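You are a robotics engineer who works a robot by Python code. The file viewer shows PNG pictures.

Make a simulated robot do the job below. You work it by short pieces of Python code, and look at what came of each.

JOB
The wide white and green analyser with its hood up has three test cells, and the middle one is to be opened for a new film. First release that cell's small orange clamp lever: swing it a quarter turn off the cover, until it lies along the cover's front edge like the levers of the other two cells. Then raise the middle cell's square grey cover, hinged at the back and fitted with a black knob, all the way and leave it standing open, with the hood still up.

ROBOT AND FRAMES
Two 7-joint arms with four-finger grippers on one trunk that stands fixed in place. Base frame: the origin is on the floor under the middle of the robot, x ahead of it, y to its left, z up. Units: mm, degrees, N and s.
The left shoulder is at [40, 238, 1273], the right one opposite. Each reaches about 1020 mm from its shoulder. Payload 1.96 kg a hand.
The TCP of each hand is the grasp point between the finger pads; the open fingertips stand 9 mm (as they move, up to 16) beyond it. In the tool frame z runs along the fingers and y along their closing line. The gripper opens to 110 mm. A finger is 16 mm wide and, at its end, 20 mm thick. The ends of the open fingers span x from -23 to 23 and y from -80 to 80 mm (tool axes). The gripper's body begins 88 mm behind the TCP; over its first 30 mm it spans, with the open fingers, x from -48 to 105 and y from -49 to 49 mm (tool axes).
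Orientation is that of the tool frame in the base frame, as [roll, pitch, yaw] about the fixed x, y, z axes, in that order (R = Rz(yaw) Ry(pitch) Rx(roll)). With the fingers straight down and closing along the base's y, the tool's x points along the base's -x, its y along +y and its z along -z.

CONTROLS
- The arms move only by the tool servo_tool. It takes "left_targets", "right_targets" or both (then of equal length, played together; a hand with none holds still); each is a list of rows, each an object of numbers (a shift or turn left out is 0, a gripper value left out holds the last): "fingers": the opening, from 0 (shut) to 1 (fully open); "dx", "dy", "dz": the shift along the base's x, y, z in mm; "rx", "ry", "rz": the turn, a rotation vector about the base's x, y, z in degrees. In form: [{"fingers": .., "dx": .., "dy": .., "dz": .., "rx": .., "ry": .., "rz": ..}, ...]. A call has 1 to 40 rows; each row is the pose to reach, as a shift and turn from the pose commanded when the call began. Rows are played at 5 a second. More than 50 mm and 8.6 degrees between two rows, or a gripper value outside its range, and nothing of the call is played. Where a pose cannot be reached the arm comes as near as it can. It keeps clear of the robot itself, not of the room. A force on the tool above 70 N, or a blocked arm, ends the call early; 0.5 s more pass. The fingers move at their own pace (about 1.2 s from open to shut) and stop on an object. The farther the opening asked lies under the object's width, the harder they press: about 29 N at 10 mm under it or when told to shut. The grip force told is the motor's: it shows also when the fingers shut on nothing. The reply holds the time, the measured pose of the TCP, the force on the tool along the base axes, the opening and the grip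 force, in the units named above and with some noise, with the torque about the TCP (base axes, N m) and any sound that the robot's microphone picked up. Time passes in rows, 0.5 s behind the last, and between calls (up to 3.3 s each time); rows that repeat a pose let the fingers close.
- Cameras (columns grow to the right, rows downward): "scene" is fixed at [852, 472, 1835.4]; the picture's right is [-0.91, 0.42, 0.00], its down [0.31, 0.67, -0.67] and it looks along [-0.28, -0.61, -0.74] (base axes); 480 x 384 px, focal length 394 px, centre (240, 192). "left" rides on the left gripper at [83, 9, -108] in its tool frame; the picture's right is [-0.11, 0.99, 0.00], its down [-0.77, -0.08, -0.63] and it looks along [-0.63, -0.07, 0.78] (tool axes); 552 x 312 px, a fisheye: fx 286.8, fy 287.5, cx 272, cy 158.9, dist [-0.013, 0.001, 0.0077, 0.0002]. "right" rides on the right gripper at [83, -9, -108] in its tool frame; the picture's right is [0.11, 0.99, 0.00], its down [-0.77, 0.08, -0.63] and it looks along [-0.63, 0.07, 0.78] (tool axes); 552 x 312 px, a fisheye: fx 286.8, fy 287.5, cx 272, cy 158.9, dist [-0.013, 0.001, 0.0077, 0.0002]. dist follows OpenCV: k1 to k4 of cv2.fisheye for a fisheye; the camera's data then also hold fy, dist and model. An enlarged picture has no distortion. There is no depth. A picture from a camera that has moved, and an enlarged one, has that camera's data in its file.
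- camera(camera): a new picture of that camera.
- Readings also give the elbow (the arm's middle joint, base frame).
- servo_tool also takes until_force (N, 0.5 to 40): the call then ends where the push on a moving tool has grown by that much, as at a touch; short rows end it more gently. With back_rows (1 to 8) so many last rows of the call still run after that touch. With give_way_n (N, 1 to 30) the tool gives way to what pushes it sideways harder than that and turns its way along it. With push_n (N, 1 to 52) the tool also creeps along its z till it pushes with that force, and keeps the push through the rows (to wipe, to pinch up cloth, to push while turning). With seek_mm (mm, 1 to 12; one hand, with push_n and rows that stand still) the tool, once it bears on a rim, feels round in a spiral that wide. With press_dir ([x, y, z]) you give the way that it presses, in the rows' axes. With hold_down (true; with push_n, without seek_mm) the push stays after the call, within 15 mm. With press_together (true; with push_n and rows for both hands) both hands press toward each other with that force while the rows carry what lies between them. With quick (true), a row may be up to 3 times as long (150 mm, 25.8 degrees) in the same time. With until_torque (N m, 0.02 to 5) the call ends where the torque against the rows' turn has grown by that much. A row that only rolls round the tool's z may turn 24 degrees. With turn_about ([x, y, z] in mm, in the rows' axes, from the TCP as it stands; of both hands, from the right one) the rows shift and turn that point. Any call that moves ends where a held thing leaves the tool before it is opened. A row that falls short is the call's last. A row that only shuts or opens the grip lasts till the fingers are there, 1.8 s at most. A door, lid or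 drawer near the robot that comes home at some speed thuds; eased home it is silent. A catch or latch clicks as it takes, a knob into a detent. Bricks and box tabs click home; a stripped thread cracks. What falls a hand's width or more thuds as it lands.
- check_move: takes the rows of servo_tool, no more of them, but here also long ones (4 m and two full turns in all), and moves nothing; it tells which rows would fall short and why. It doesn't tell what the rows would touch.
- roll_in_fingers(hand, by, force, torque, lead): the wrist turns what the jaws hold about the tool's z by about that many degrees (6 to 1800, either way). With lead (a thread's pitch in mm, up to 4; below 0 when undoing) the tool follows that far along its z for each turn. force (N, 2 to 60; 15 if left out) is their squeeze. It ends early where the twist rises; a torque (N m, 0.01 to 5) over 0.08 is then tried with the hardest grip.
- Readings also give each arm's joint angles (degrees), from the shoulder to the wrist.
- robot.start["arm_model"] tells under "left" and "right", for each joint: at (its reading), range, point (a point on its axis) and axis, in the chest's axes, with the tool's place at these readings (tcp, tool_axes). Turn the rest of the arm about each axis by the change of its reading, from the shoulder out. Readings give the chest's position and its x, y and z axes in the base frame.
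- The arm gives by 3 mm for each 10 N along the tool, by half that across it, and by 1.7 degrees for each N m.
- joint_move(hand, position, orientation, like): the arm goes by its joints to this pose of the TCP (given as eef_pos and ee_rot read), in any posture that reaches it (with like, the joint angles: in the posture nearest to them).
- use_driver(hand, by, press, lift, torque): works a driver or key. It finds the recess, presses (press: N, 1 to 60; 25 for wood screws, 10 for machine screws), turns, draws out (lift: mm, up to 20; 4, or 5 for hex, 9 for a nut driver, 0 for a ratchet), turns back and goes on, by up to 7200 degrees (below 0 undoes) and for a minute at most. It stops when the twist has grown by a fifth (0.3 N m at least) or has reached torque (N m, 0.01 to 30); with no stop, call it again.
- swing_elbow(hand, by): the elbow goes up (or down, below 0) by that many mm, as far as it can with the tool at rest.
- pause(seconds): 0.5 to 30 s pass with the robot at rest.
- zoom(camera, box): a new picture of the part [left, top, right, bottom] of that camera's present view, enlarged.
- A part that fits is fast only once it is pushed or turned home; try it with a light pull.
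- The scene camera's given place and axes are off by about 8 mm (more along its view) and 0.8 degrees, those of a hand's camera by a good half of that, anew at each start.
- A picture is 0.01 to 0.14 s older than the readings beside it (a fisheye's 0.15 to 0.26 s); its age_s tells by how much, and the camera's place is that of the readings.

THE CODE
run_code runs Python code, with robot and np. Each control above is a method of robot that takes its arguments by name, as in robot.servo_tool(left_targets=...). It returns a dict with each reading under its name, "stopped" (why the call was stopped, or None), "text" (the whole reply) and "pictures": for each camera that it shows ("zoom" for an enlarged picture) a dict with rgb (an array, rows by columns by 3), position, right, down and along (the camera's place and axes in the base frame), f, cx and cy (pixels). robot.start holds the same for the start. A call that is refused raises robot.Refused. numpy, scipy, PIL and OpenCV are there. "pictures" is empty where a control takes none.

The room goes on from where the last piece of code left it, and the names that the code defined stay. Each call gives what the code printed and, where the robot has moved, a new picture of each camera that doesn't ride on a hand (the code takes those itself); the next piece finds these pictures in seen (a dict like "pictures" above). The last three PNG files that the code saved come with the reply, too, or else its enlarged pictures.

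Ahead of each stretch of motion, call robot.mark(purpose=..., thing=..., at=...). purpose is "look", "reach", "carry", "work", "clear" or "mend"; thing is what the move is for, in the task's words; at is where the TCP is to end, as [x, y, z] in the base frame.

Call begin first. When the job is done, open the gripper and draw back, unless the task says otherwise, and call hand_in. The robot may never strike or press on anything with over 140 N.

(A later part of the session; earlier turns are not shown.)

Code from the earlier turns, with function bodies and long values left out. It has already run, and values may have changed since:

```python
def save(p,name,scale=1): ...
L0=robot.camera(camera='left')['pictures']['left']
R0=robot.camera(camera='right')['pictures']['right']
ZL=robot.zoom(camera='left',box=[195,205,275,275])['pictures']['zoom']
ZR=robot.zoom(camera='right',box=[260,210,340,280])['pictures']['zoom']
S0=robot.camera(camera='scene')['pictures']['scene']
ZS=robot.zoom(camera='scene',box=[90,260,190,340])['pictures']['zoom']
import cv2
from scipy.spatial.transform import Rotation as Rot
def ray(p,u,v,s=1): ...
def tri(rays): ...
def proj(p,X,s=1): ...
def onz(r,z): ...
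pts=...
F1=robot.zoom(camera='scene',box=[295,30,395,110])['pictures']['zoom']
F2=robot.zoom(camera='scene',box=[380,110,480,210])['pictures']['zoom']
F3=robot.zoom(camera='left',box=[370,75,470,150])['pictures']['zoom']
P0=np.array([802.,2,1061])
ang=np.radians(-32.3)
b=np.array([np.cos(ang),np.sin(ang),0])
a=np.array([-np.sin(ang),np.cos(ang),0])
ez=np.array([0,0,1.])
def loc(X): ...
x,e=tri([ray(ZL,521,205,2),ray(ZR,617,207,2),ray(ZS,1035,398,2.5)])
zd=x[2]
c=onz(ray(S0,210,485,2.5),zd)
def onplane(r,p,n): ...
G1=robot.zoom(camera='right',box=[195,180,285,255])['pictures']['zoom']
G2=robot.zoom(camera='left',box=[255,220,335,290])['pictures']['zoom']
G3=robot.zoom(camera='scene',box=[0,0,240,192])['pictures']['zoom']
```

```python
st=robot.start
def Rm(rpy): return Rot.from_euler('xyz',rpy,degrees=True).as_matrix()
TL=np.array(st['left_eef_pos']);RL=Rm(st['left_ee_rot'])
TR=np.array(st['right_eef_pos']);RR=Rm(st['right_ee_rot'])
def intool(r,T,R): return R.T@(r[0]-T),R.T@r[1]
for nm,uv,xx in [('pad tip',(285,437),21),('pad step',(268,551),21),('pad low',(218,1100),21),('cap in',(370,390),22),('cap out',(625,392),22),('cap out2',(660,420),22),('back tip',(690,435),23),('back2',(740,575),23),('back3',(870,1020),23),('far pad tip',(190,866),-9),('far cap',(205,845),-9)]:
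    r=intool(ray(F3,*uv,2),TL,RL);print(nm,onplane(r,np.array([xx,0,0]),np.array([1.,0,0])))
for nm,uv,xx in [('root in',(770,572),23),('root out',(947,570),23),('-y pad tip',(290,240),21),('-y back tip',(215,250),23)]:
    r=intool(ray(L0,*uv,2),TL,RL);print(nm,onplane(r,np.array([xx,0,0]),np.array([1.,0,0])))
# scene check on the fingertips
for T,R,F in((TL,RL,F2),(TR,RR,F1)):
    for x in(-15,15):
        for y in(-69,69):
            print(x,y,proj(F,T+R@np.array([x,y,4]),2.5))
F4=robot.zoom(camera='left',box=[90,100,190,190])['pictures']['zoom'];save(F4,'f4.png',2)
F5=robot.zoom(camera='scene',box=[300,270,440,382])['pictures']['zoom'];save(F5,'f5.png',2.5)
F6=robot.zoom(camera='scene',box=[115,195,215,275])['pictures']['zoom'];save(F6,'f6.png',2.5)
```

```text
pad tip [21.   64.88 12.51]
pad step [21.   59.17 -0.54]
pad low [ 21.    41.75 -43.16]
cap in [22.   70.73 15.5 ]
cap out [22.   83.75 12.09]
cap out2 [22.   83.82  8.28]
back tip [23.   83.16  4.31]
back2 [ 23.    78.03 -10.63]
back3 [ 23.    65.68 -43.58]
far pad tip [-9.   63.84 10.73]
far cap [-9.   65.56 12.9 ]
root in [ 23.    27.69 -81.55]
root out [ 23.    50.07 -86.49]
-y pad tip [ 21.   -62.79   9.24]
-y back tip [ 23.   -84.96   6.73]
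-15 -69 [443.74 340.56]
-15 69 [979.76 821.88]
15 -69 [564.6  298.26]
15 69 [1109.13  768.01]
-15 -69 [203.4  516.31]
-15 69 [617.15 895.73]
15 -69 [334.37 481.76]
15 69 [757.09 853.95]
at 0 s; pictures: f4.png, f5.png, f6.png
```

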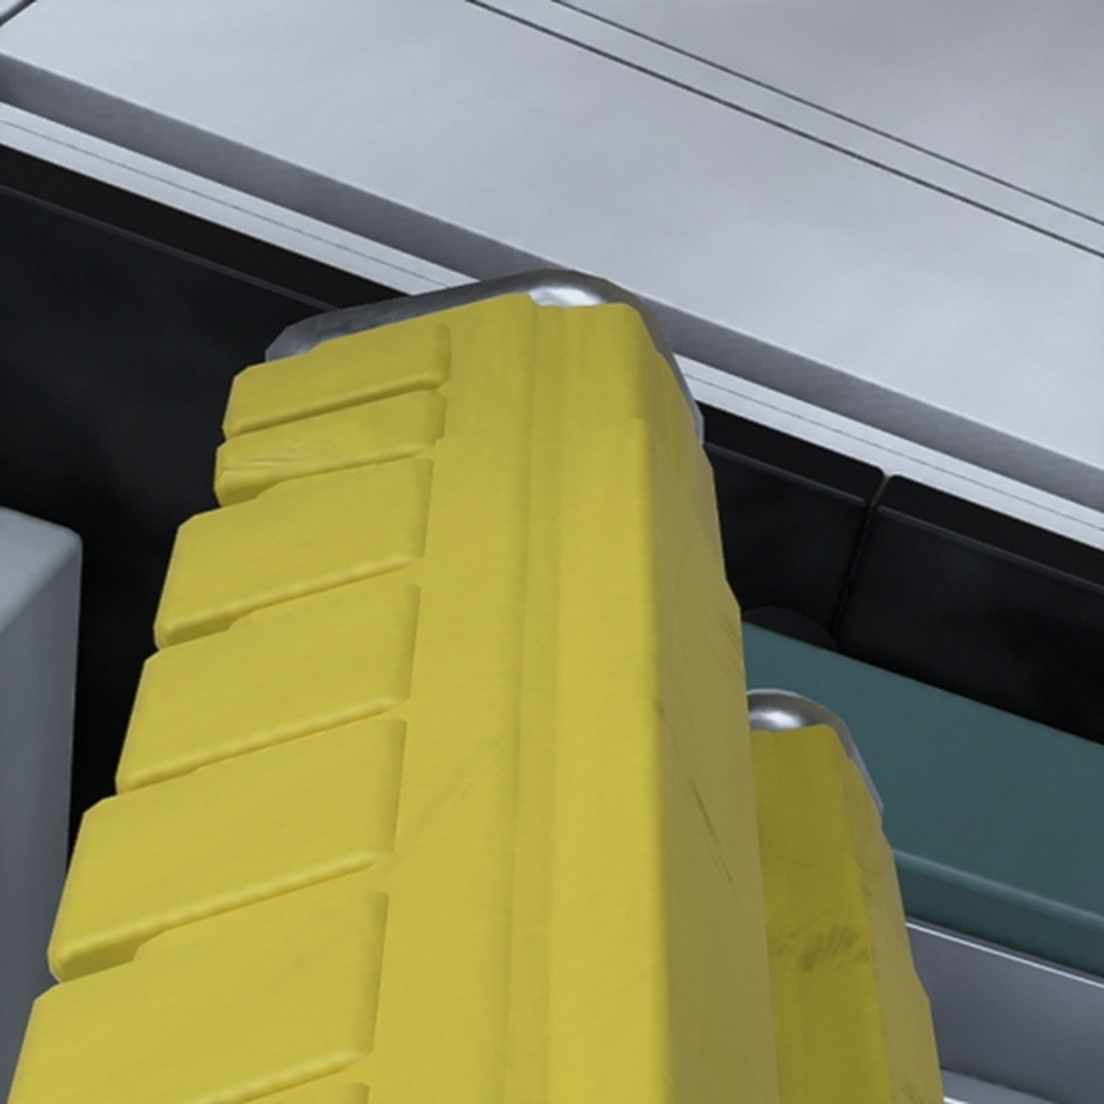

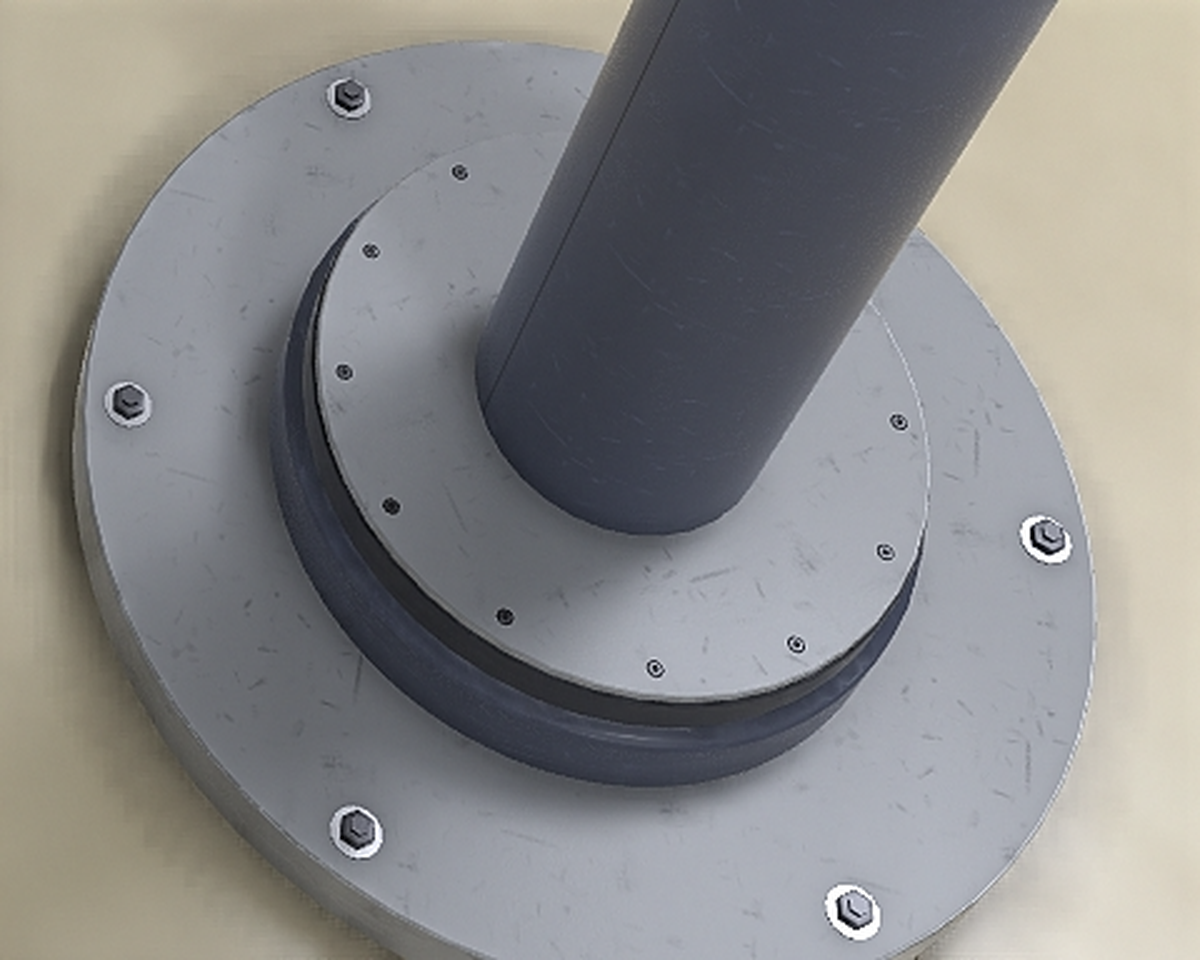

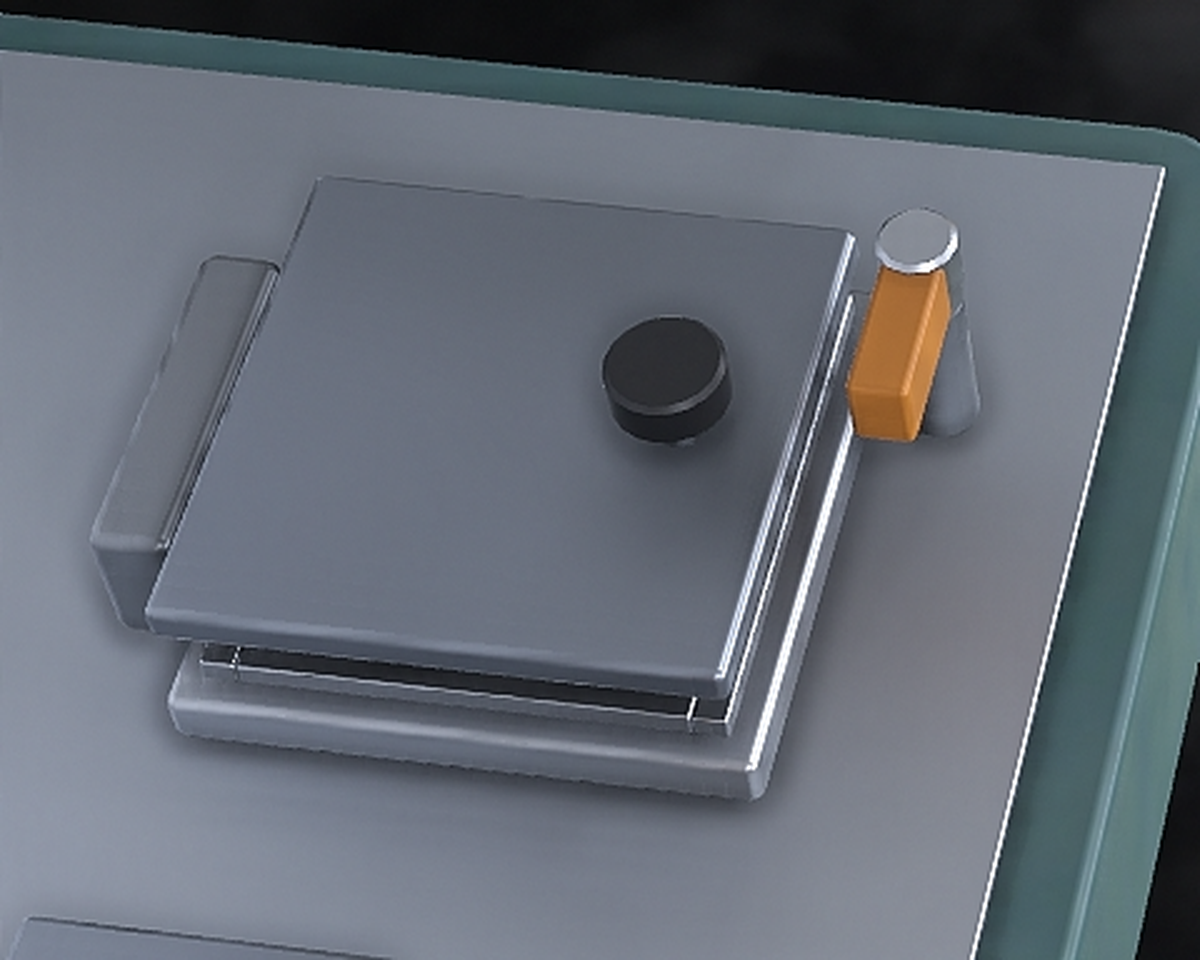

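```python
from scipy.spatial.transform import Slerp
def W(l): return np.array([P0[0],P0[1],0])+l[0]*b+l[1]*a+l[2]*ez
def Rp(p):
    p=np.radians(p);z=np.cos(p)*b-np.sin(p)*ez;x=-a
    return np.column_stack([x,np.cross(z,x),z])
cmd={'T':TL.copy(),'R':Rm([180,0,180])}
def rows(poses):
    out=[]
    for T,R in poses:
        d=T-cmd['T'];r=Rot.from_matrix(R@cmd['R'].T).as_rotvec(degrees=True)
        out.append(dict(dx=float(d[0]),dy=float(d[1]),dz=float(d[2]),rx=float(r[0]),ry=float(r[1]),rz=float(r[2])))
    return out
BACK=np.array([0,80.,0]); NOSE=np.array([0,62.,8])
def pose(l,p,pt): 
    R=Rp(p);return W(l)-R@pt,R
keys=[pose((-60,-25,1150),50,BACK),pose((26,-38,1049),50,BACK),pose((11,0,1049),50,BACK),pose((5,30,1085),40,BACK),pose((5,72,1028),22,NOSE),pose((25,72,1028),22,NOSE),pose((65,60,1100),18,NOSE),pose((130,50,1130),12,NOSE),pose((160,50,1130),10,NOSE)]
for T,R in keys: print(T,Rot.from_matrix(R).as_euler('xyz',degrees=True),np.linalg.norm(T-228*R[:,2]-[40,238,1273]))
print(robot.check_move(left_targets=rows(keys))['text'])
```

```text
[ 789.73  -19.82 1201.42] [-140.    -0.  -122.3] 659.1918497430428
[ 855.47  -76.76 1100.42] [-140.    -0.  -122.3] 730.8997756854501
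[ 863.1   -36.62 1100.42] [-140.    -0.  -122.3] 726.2592784673229
[ 865.72   -2.79 1146.28] [-130.     0.  -122.3] 694.2234649436381
[ 858.06   51.74 1088.48] [-112.     0.  -122.3] 651.1494122004468
[ 874.97   41.05 1088.48] [-112.     0.  -122.3] 669.0140750600024
[ 898.77   11.81 1161.44] [-108.     0.  -122.3] 685.6619071097493
[ 942.88  -27.91 1192.31] [-102.     0.  -122.3] 730.0493117050305
[ 966.4   -42.78 1192.45] [-100.     0.  -122.3] 755.066188424607
every row is in reach
at 0 s; pictures: scene
```

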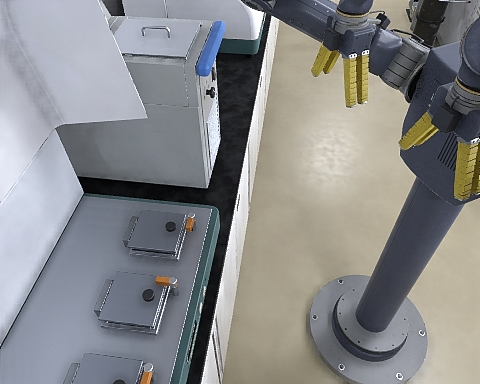

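```python
last={}
def ease(n): 
    t=np.arange(1,n+1)/n; return 0.5*t+0.5*(3*t*t-2*t**3)
def line(T1,R1,n,T0=None,R0_=None):
    T0=cmd['T'] if T0 is None else T0; R0_=cmd['R'] if R0_ is None else R0_
    sl=Slerp([0,1],Rot.from_matrix([R0_,R1]))
    return [(T0+(T1-T0)*s,sl(min(s,1)).as_matrix()) for s in ease(n)]
def go(poses,**kw):
    r=robot.servo_tool(left_targets=rows(poses),**kw)
    last['r']=r
    if r['stopped']:
        cmd['T']=np.array(r['left_eef_pos']);cmd['R']=Rm(r['left_ee_rot'])
    else:
        cmd['T'],cmd['R']=poses[-1][0].copy(),poses[-1][1].copy()
    print('\n'.join(l for l in r['text'].split('\n') if not l.startswith(('right','chest'))))
    print('stopped',r['stopped'],'err',np.array(r['left_eef_pos'])-poses[-1][0],Rot.from_matrix(Rm(r['left_ee_rot'])@poses[-1][1].T).as_rotvec(degrees=True))
    return r
T1,R1=pose((-35,-36,1120),50,BACK)
ps=line(T1,R1,16)
print(robot.check_move(left_targets=rows(ps))['text'])
robot.mark(purpose='reach',thing="the middle cell's orange clamp lever",at=[float(v) for v in T1])
r=go(ps)
c1=robot.camera(camera='left');L1=c1['pictures']['left'];save(L1,'l1.png',2)
R1p=robot.camera(camera='right')['pictures']['right'];save(R1p,'r1.png',2)
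print(c1.keys())
```

```text
every row is in reach
t: 3.8
left_eef_pos: [806.0, -43.6, 1170.8]
left_ee_rot: [-140.0, -0.2, -122.2]
left_ft_force: [-0.1, -0.4, 0.2]
left_wrist_torque: [0.02, -0.03, 0.03]
left_width: 109.8
left_finger_force: 0.1
left_joint angles: [86.8, 12.1, -72.0, 71.7, -139.5, 81.9, -86.7]
left_elbow: [478.2, 304.4, 1259.5]
left joints allow a turn about the tool's z of: [100.0, -270.0]
stopped None err [ 1.02 -1.13 -0.62] [-0.17  0.11  0.1 ]
dict_keys(['stopped', 'text', 'taken', 'pictures'])
at 4 s; pictures: scene, l1.png, r1.png
```

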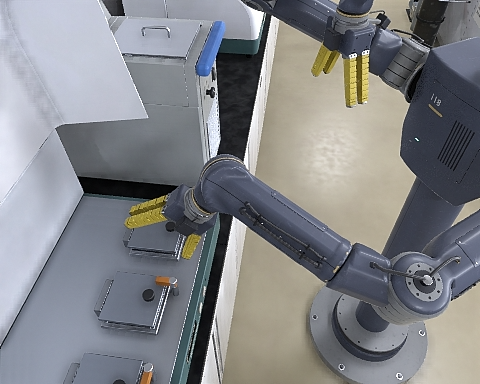

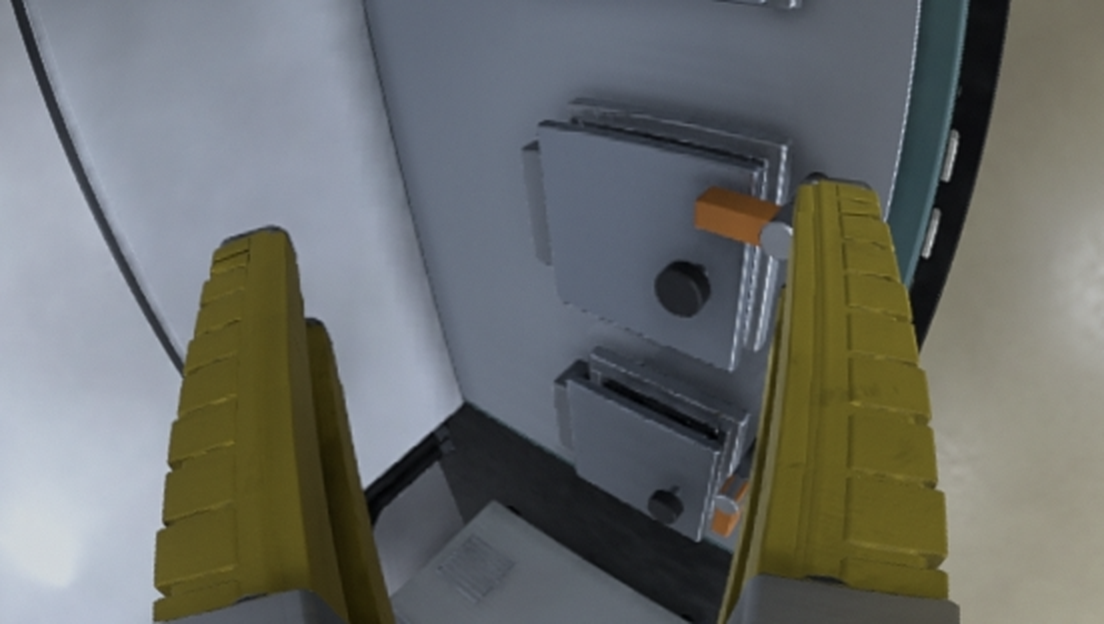

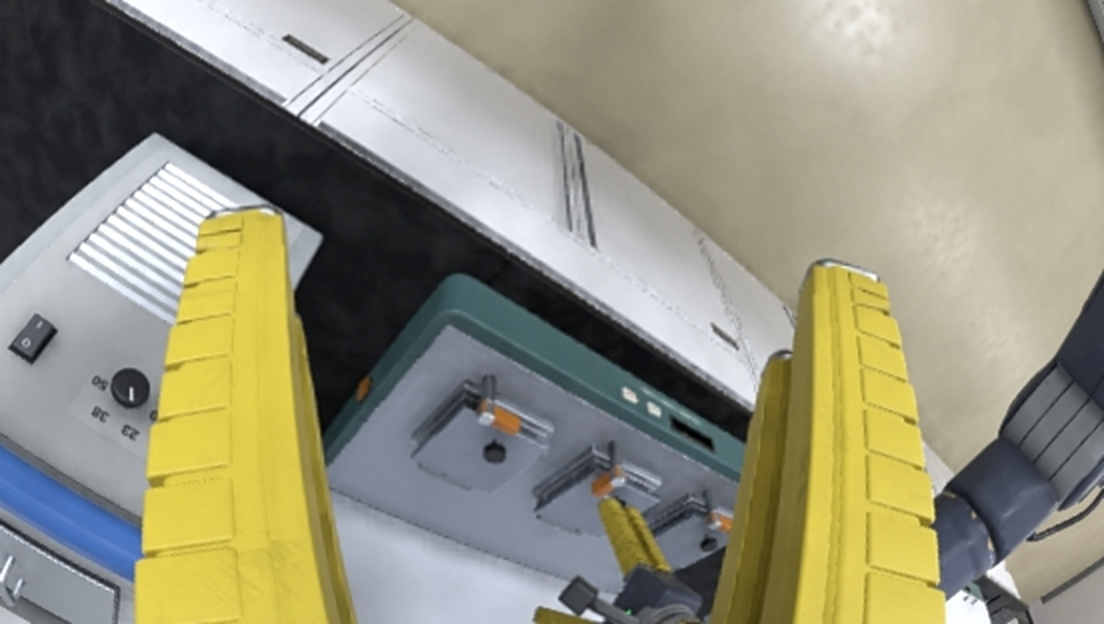

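```python
Ta=np.array(r['left_eef_pos']);Ra=Rm(r['left_ee_rot'])
A1=robot.zoom(camera='left',box=[255,40,410,195])['pictures']['zoom'];save(A1,'a1.png',2)
A2=robot.zoom(camera='right',box=[280,220,340,280])['pictures']['zoom'];save(A2,'a2.png',2)
A3=robot.zoom(camera='scene',box=[115,190,215,270])['pictures']['zoom'];save(A3,'a3.png',2.5)
A4=robot.zoom(camera='left',box=[270,165,380,275])['pictures']['zoom']
```

```text
at 4 s; pictures: a1.png, a2.png, a3.png
```

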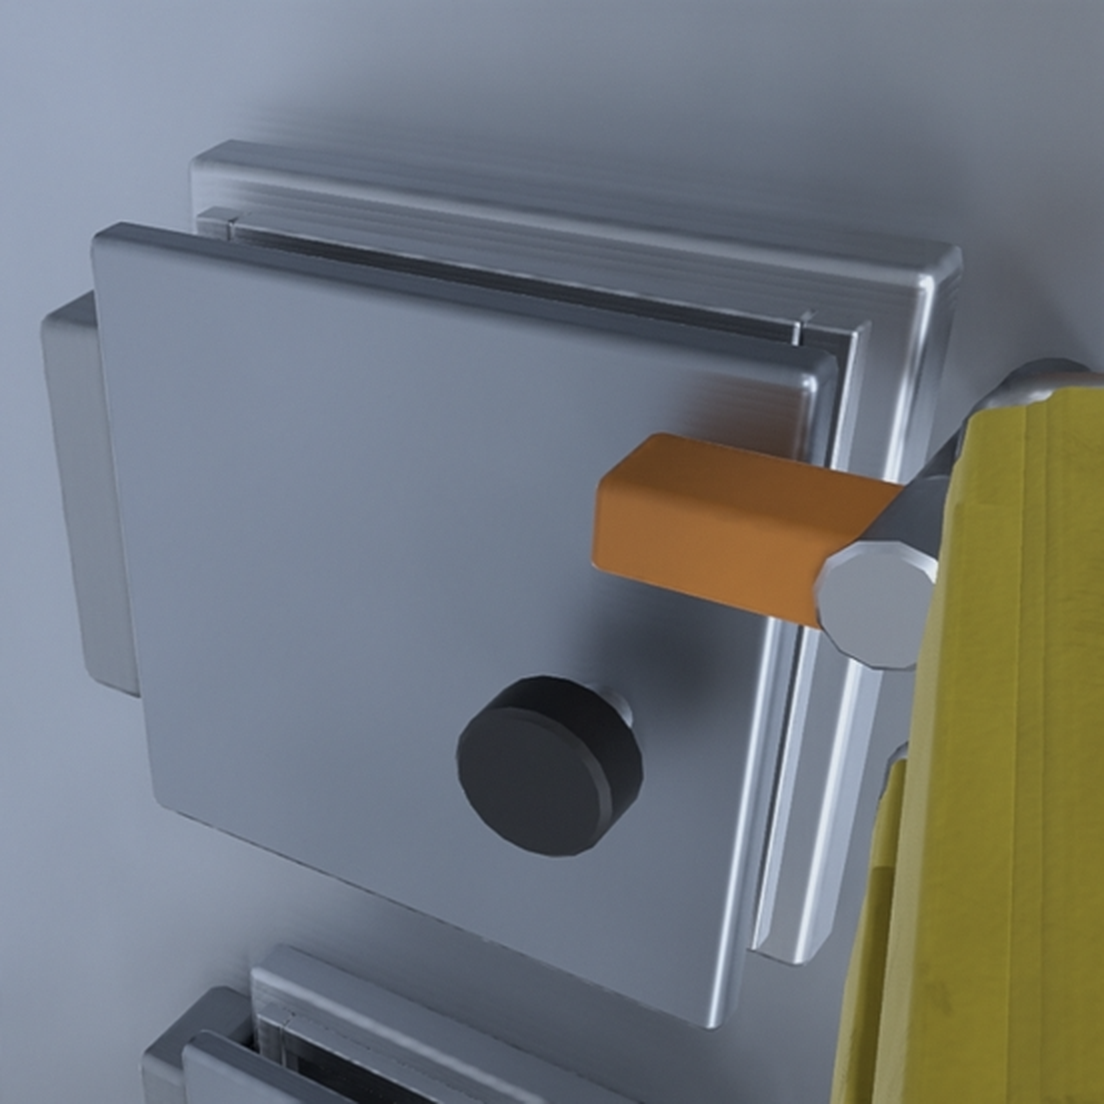

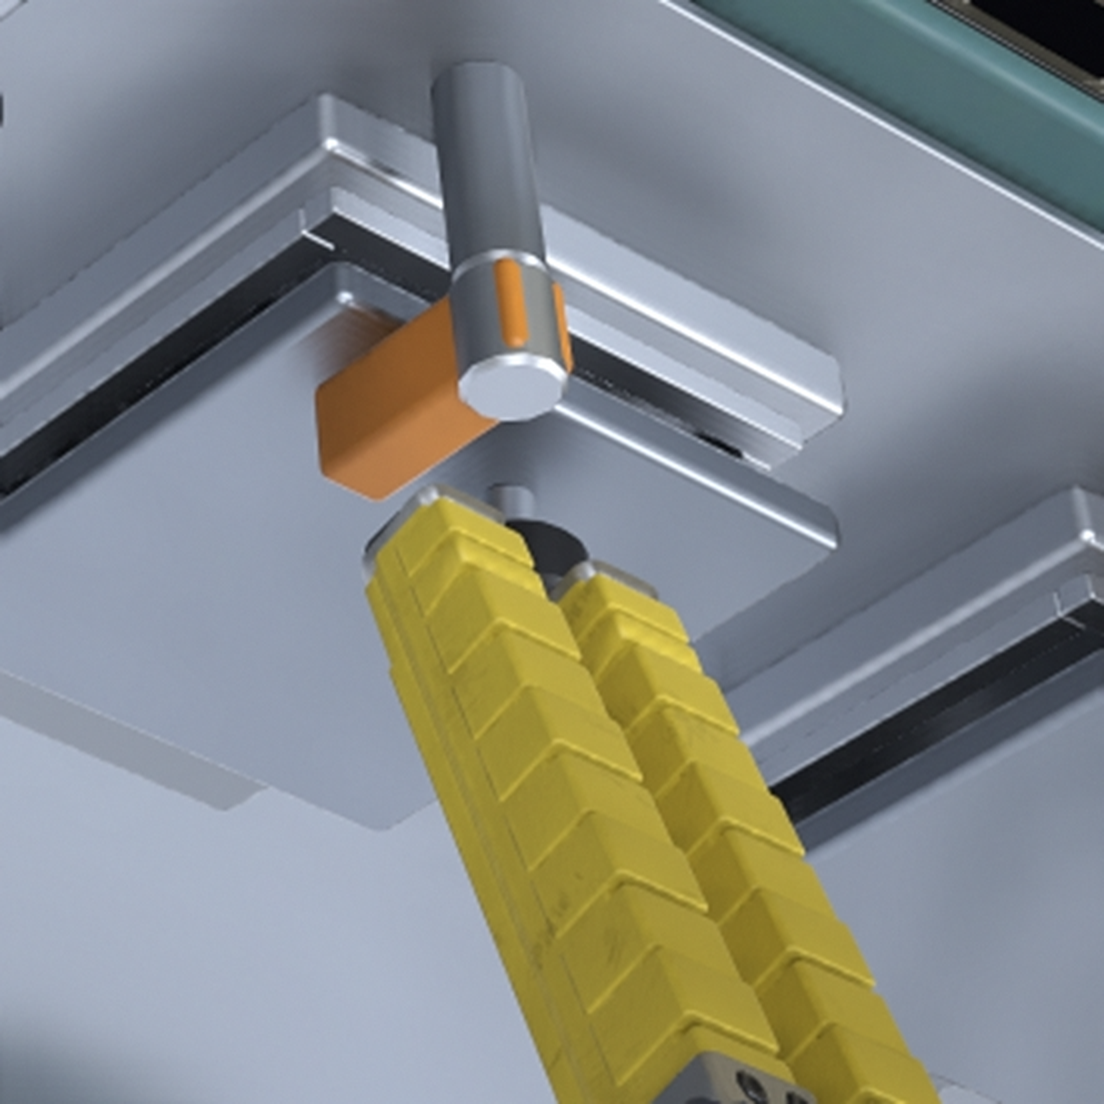

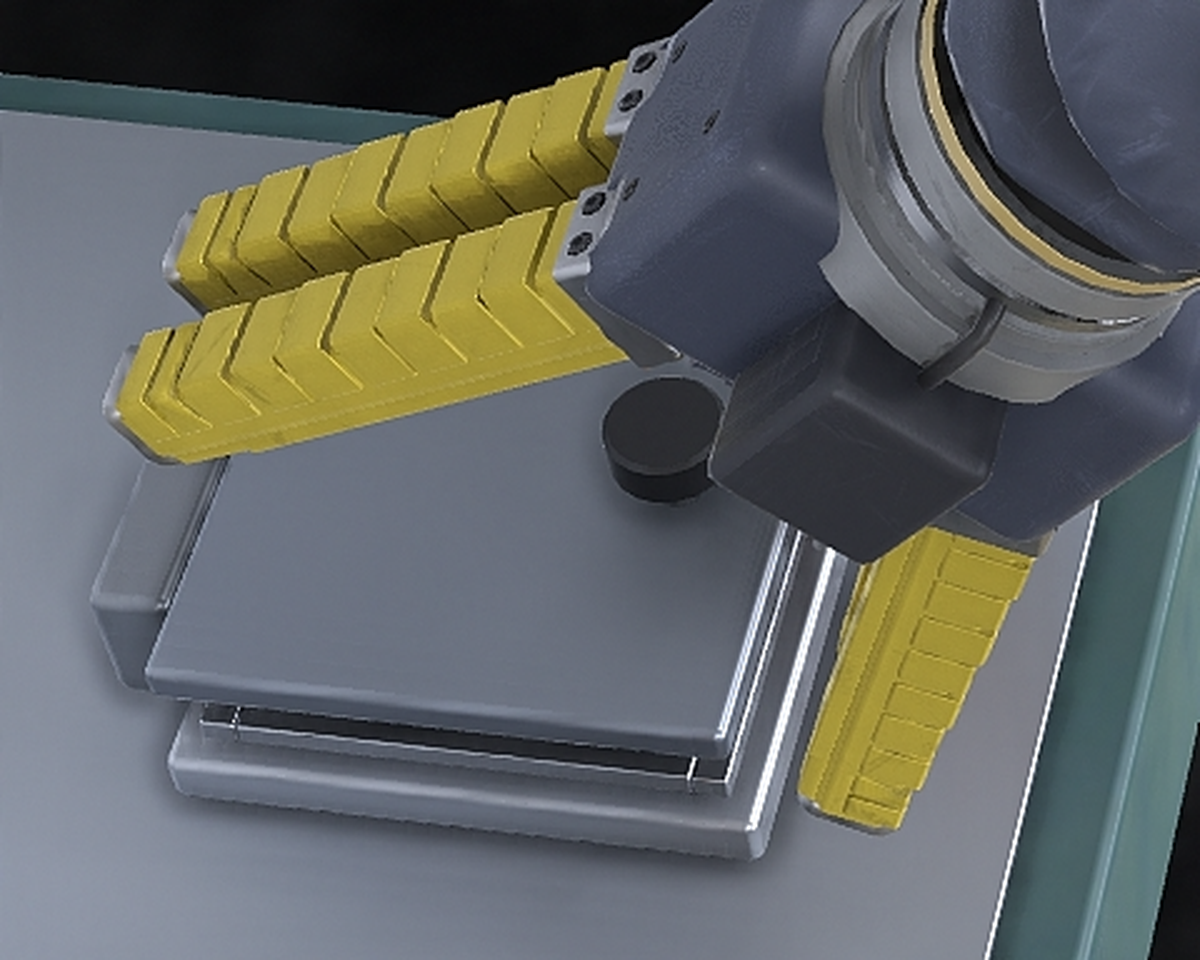

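```python
save(A4,'a4.png',2)
```

```text
at 4 s; pictures: a4.png
```

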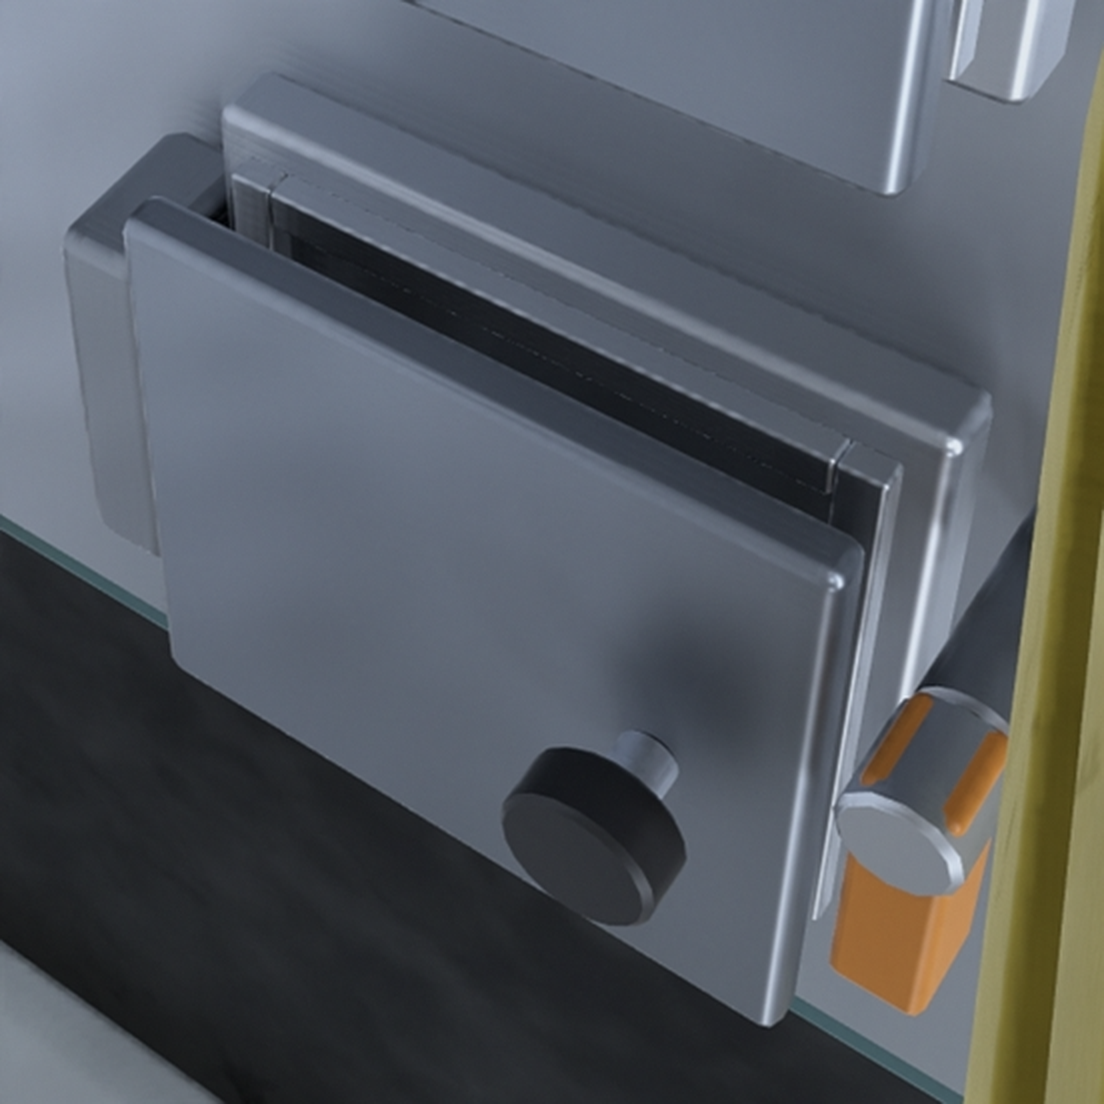

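```python
from scipy.optimize import least_squares
PIC={'ZL':(ZL,'L',2),'ZR':(ZR,'R',2),'ZS':(ZS,'S',2.5),'A1':(A1,'L',2),'A2':(A2,'R',2),'A3':(A3,'S',2.5),'A4':(A4,'L',2),'G1':(G1,'R',2),'G2':(G2,'L',2),'F1':(F1,'S',2.5),'F2':(F2,'S',2.5),'F3':(F3,'L',2),'F4':(F4,'L',2),'F5':(F5,'S',2.5),'F6':(F6,'S',2.5)}
OB={
'post':dict(ZL=(484,457),ZR=(647,474),ZS=(994,241),A1=(876,611),A2=(510,392)),
'knob':dict(ZL=(605,652),ZR=(652,679),ZS=(696,408),A1=(528,783)),
'FR':dict(ZL=(385,400),ZR=(500,394),A1=(808,383),A2=(345,298)),
'FL':dict(ZL=(927,553),ZR=(933,611),ZS=(756,792),A1=(714,1022),A2=(832,546)),
'BL':dict(ZL=(697,841),ZR=(532,865),ZS=(101,708),A1=(157,806),A2=(381,831)),
'BR':dict(ZL=(186,705),ZR=(98,670),ZS=(329,139),A1=(92,240)),
'levR':dict(ZL=(385,547),ZR=(479,549),ZS=(804,196),A1=(598,485),A2=(322,472)),
'levL':dict(ZL=(446,566),ZR=(530,575),ZS=(783,255),A1=(594,567),A2=(377,501)),
'levRb':dict(ZR=(474,474),A1=(655,432),A2=(315,390)),
'railFR':dict(ZL=(404,322),ZR=(491,317),A1=(856,333),A2=(333,213)),
'railFL':dict(ZL=(917,472),ZR=(904,525),ZS=(768,827),A1=(755,948),A2=(801,446)),
'baseFR':dict(ZL=(393,267),ZR=(487,258),A1=(925,282),A2=(330,146)),
'baseFL':dict(ZL=(953,435),ZR=(937,492),ZS=(797,878),A1=(806,958),A2=(840,410)),
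'baseFRb':dict(ZL=(395,225),ZR=(482,210),A1=(960,245),A2=(325,93)),
'FRb':dict(ZL=(383,368),ZR=(496,361),A1=(835,355),A2=(340,261)),
'hingeR':dict(ZL=(251,750),ZR=(115,722),ZS=(199,235),A1=(42,322)),
'hingeL':dict(ZL=(580,837),ZR=(395,846),ZS=(45,606),A1=(87,678),A2=(224,811)),
'Lpost':dict(G2=(533,502),A4=(893,850)),'Lknob':dict(G2=(607,668),A4=(571,864)),'LFR':dict(G2=(415,435),A4=(836,580)),'LBR':dict(G2=(160,703),A4=(125,222)),'LBL':dict(G2=(615,822),A4=(173,662)),'LFL':dict(G2=(882,573),A4=(768,1020)),
'Rpost':dict(G1=(607,438),F6=(918,237)),'Rknob':dict(G1=(658,665),F6=(664,362)),'RFR':dict(G1=(483,367),F6=(848,236)),'RFL':dict(G1=(972,616),F6=(721,676)),'RBL':dict(G1=(628,894),F6=(146,612)),'RBR':dict(G1=(148,683),F6=(320,178)),
}
FO=[('F3',TL,RL,1,1,(690,435)),('F4',TL,RL,1,-1,(236,373)),('A2',Ta,Ra,1,1,(441,499)),('A2',Ta,Ra,-1,1,(679,613)),('A3',Ta,Ra,-1,1,(899,828)),('A3',Ta,Ra,-1,-1,(117,402)),('A3',Ta,Ra,1,-1,(204,196)),('F2',TL,RL,-1,1,(1040,858)),('F2',TL,RL,-1,-1,(418,303)),('F1',TR,RR,-1,1,(662,913)),('F1',TR,RR,1,1,(874,848)),('F1',TR,RR,-1,-1,(192,478))]
bolts=[(348,99),(128,404),(356,832),(852,912),(1046,539)]
def fix(p,e):
    M=np.column_stack([p['right'],p['down'],p['along']]);q=dict(p)
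    q['position']=p['position']+M@e[:3];M2=M@Rot.from_rotvec(e[3:],degrees=True).as_matrix()
    q['right'],q['down'],q['along']=M2.T;return q
def BA(verbose=True):
    global E,PT,FC
    names=list(OB)
    x0=[np.zeros(18),[23,80,0],[280,25,-60]]+[tri([ray(PIC[k][0],*uv,PIC[k][2]) for k,uv in OB[n].items()])[0] for n in names]
    q=onz(ray(F5,*bolts[0],2.5),25);x0[2]=[np.hypot(*q[:2]),25,np.degrees(np.arctan2(q[1],q[0]))]
    x0=np.concatenate(x0)
    def res(x,lab=None):
        E={'L':x[:6],'R':x[6:12],'S':x[12:18]};fc=x[18:21];bo=x[21:24];P=dict(zip(names,x[24:].reshape(-1,3)))
        C={k:fix(p,E[c]) for k,(p,c,s) in PIC.items()};o=[]
        def ob(k,X,uv,sig,n):
            p=C[k];s=PIC[k][2];d=(proj(p,X,s)-uv)/s/p['f']*((X-p['position'])@p['along']);o.extend(d/sig)
            if lab is not None: lab.append((n,k,d))
        for n in names:
            for k,uv in OB[n].items(): ob(k,P[n],uv,0.5,n)
        for k,T,R,sx,sy,uv in FO: ob(k,T+R@(fc*[sx,sy,1]),uv,0.6,'fing')
        for i,uv in enumerate(bolts):
            t=np.radians(bo[2]+60*i);ob('F5',np.array([bo[0]*np.cos(t),bo[0]*np.sin(t),bo[1]]),uv,1.,'bolt')
        for g in (['post','Lpost','Rpost'],['knob','Lknob','Rknob'],['FR','FL','BL','BR','LFR','LFL','LBL','LBR','RFR','RFL','RBL','RBR']):
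            z=np.array([P[n][2] for n in g]);o.extend((z-z.mean())/0.7)
        o.extend((fc-[22.5,79.5,0])/[.7,.7,2])
        for c,s in (('L',.55),('R',.55),('S',1)): o.extend(E[c]/(s*np.array([7,7,10,.7,.7,.7])))
        return np.array(o)
    sol=least_squares(res,x0,loss='soft_l1',f_scale=2);x=sol.x
    E={'L':x[:6],'R':x[6:12],'S':x[12:18]};FC=x[18:21];PT=dict(zip(names,x[24:].reshape(-1,3)))
    lab=[];res(x,lab)
    print(E,FC,x[21:24],'rms',np.sqrt(np.mean([d@d for _,_,d in lab])))
    for n,k,d in lab:
        if np.linalg.norm(d)>0.9 or n=='fing': print('  ',n,k,d)
BA()
v=(PT['Lpost']-PT['Rpost'])+(PT['Lknob']-PT['Rknob']);ang=np.arctan2(v[1],v[0])-np.pi/2;print(np.degrees(ang))
b=np.array([np.cos(ang),np.sin(ang),0]);a=np.array([-np.sin(ang),np.cos(ang),0]);P0=PT['post'].copy();print(P0)
for n in PT: print(n,loc(PT[n]))
```

```text
{'L': array([ 0.47,  5.91, -2.64, -0.2 ,  0.3 , -0.19]), 'R': array([-1.82, -5.25,  6.04, -0.05,  0.15, -0.46]), 'S': array([ 4.84, -1.33, -7.12,  0.13, -0.81, -0.18])} [22.58 79.2  -7.01] [243.6   61.55 -93.37] rms 0.4751894287758878
   BL ZL [0.93 0.41]
   BR A1 [ 1.01 -1.17]
   baseFL A1 [-0.96  0.33]
   hingeR A1 [ 0.67 -1.06]
   hingeL ZL [0.66 0.65]
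   fing F3 [-1.28  0.37]
   fing F4 [-0.74  0.43]
   fing A2 [-0.42 -0.34]
   fing A2 [-0.75 -0.35]
   fing A3 [0.56 0.21]
   fing A3 [-0.    0.65]
   fing A3 [0.25 0.26]
   fing F2 [-0.57 -0.18]
   fing F2 [ 0.11 -0.74]
   fing F1 [0.26 0.04]
   fing F1 [0.66 0.3 ]
   fing F1 [-0.06  0.01]
-31.858854398844215
[ 808.65    3.11 1059.04]
post [   0.      0.   1059.04]
knob [  43.8    41.88 1062.63]
FR [  20.37  -15.41 1037.12]
FL [  20.39   99.73 1037.1 ]
BL [ 140.19  100.57 1038.23]
BR [ 140.33  -17.07 1037.25]
levR [  38.56   -6.   1056.57]
levL [  38.75    6.57 1056.72]
levRb [  39.2    -5.6  1039.97]
railFR [  22.47  -13.91 1017.35]
railFL [  22.13   97.93 1017.26]
baseFR [  16.99  -19.08 1009.42]
baseFL [  16.26  103.33 1010.16]
baseFRb [ 16.07 -20.46 999.62]
FRb [  19.76  -16.65 1030.53]
hingeR [ 160.88    3.17 1031.17]
hingeL [ 161.14   80.17 1031.86]
Lpost [  -0.7   188.39 1060.05]
Lknob [  43.02  230.38 1063.31]
LFR [  19.81  173.08 1037.45]
LBR [ 140.35  171.95 1037.89]
LBL [ 141.33  291.41 1037.71]
LFL [  20.04  288.24 1037.95]
Rpost [  -0.82 -189.42 1059.78]
Rknob [  43.14 -147.27 1063.08]
RFR [  20.16 -204.96 1037.53]
RFL [  20.25  -89.57 1037.69]
RBL [ 140.42  -88.76 1038.1 ]
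RBR [ 140.18 -206.1  1037.72]
at 4 s; pictures: none, as the robot has not moved
```

```python
F3c=fix(F3,E['L']);F4c=fix(F4,E['L'])
for nm,uv,xx in [('pad tip',(285,437),21),('pad step',(268,551),21),('pad low',(218,1100),21),('cap in',(370,390),22),('cap out',(625,392),22),('cap out2',(660,420),22),('back tip',(690,435),22.6),('back2',(740,575),22.6),('back3',(870,1020),22.6),('far pad tip',(190,866),-9),('far cap',(205,845),-9)]:
    rr=intool(ray(F3c,*uv,2),TL,RL);print(nm,onplane(rr,np.array([xx,0,0]),np.array([1.,0,0])))
A3c=fix(A3,E['S'])
for nm,uv in [('pad tip',(799,795)),('cap in',(806,812)),('cap out',(885,836)),('back tip',(899,828)),('back root',(1032,558)),('pad root',(862,565))]:
    rr=intool(ray(A3c,*uv,2.5),Ta,Ra);print('S',nm,onplane(rr,np.array([-22,0,0]),np.array([1.,0,0])))
for p,T,R in((L0,TL,RL),(A1,Ta,Ra),(L1,Ta,Ra)):
    print(R.T@(p['position']-T),R.T@p['along'],R.T@p['right'])
print(ZR['position'],A2['position'],ZR['along']*100,A2['along']*100)
```

```text
pad tip [21.   62.78  0.49]
pad step [ 21.    57.34 -11.88]
pad low [ 21.    40.75 -52.32]
cap in [22.   68.31  3.27]
cap out [22.   80.78  0.18]
cap out2 [22.   80.86 -3.43]
back tip [22.6  80.67 -6.52]
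back2 [ 22.6   75.76 -20.78]
back3 [ 22.6   63.93 -52.29]
far pad tip [-9.   62.86  0.6 ]
far cap [-9.   64.54  2.7 ]
S pad tip [-22.    61.21  -0.16]
S cap in [-22.    65.13   3.54]
S cap out [-22.    78.91  -1.61]
S back tip [-22.    79.05  -5.94]
S back root [-22.    46.95 -93.17]
S pad root [-22.    29.27 -68.66]
[  82.9     8.61 -107.52] [-0.63 -0.07  0.78] [-0.11  0.99  0.  ]
[  82.25    8.2  -106.63] [-0.63 -0.07  0.78] [-0.11  0.99  0.  ]
[  82.25    8.2  -106.63] [-0.63 -0.07  0.78] [-0.11  0.99  0.  ]
[ 255.2 -147.7 1454.4] [ 255.1 -147.6 1454.4] [ 62.53   7.02 -77.72] [ 62.54   7.01 -77.71]
at 4 s; pictures: none, as the robot has not moved
```

```python
BACK=np.array([0,79.5,-6.5])
def bez(ctrl,n):
    ctrl=np.array(ctrl,float);out=[]
    for s in ease(n):
        c=ctrl.copy()
        while len(c)>1: c=c[:-1]*(1-s)+c[1:]*s
        out.append(c[0])
    return out
l0=loc(cmd['T']+cmd['R']@BACK);print(l0)
ps=[pose(l,50,BACK) for l in bez([l0,(15,-35,1100),(26,-35,1070),(26,-35,1050)],7)]
robot.mark(purpose='reach',thing="the middle cell's orange clamp lever",at=[float(v) for v in ps[-1][0]])
r=go(ps)
Tb=np.array(r['left_eef_pos']);Rb=Rm(r['left_ee_rot'])
B1=robot.zoom(camera='left',box=[300,70,470,280])['pictures']['zoom'];save(B1,'b1.png',2)
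B2=robot.zoom(camera='right',box=[265,215,325,275])['pictures']['zoom'];save(B2,'b2.png',2)
B3=robot.zoom(camera='scene',box=[120,245,200,309])['pictures']['zoom'];save(B3,'b3.png',2.5)
print(Rb.T@(B1['position']-Tb))
```

```text
[ -44.13  -40.15 1125.3 ]
t: 5.7
left_eef_pos: [867.1, -75.1, 1097.3]
left_ee_rot: [-139.8, -0.2, -122.1]
left_ft_force: [-0.1, 0.1, -0.3]
left_wrist_torque: [0.01, 0.01, -0.01]
left_width: 109.8
left_finger_force: 0.0
left_joint angles: [82.7, 2.2, -71.6, 50.1, -136.6, 70.4, -94.3]
left_elbow: [480.4, 224.2, 1229.7]
left joints allow a turn about the tool's z of: [80.0, -280.0]
stopped None err [-0.43 -0.41  1.18] [-0.28 -0.06 -0.24]
[  82.55    8.95 -106.04]
at 6 s; pictures: scene, b1.png, b2.png, b3.png
```

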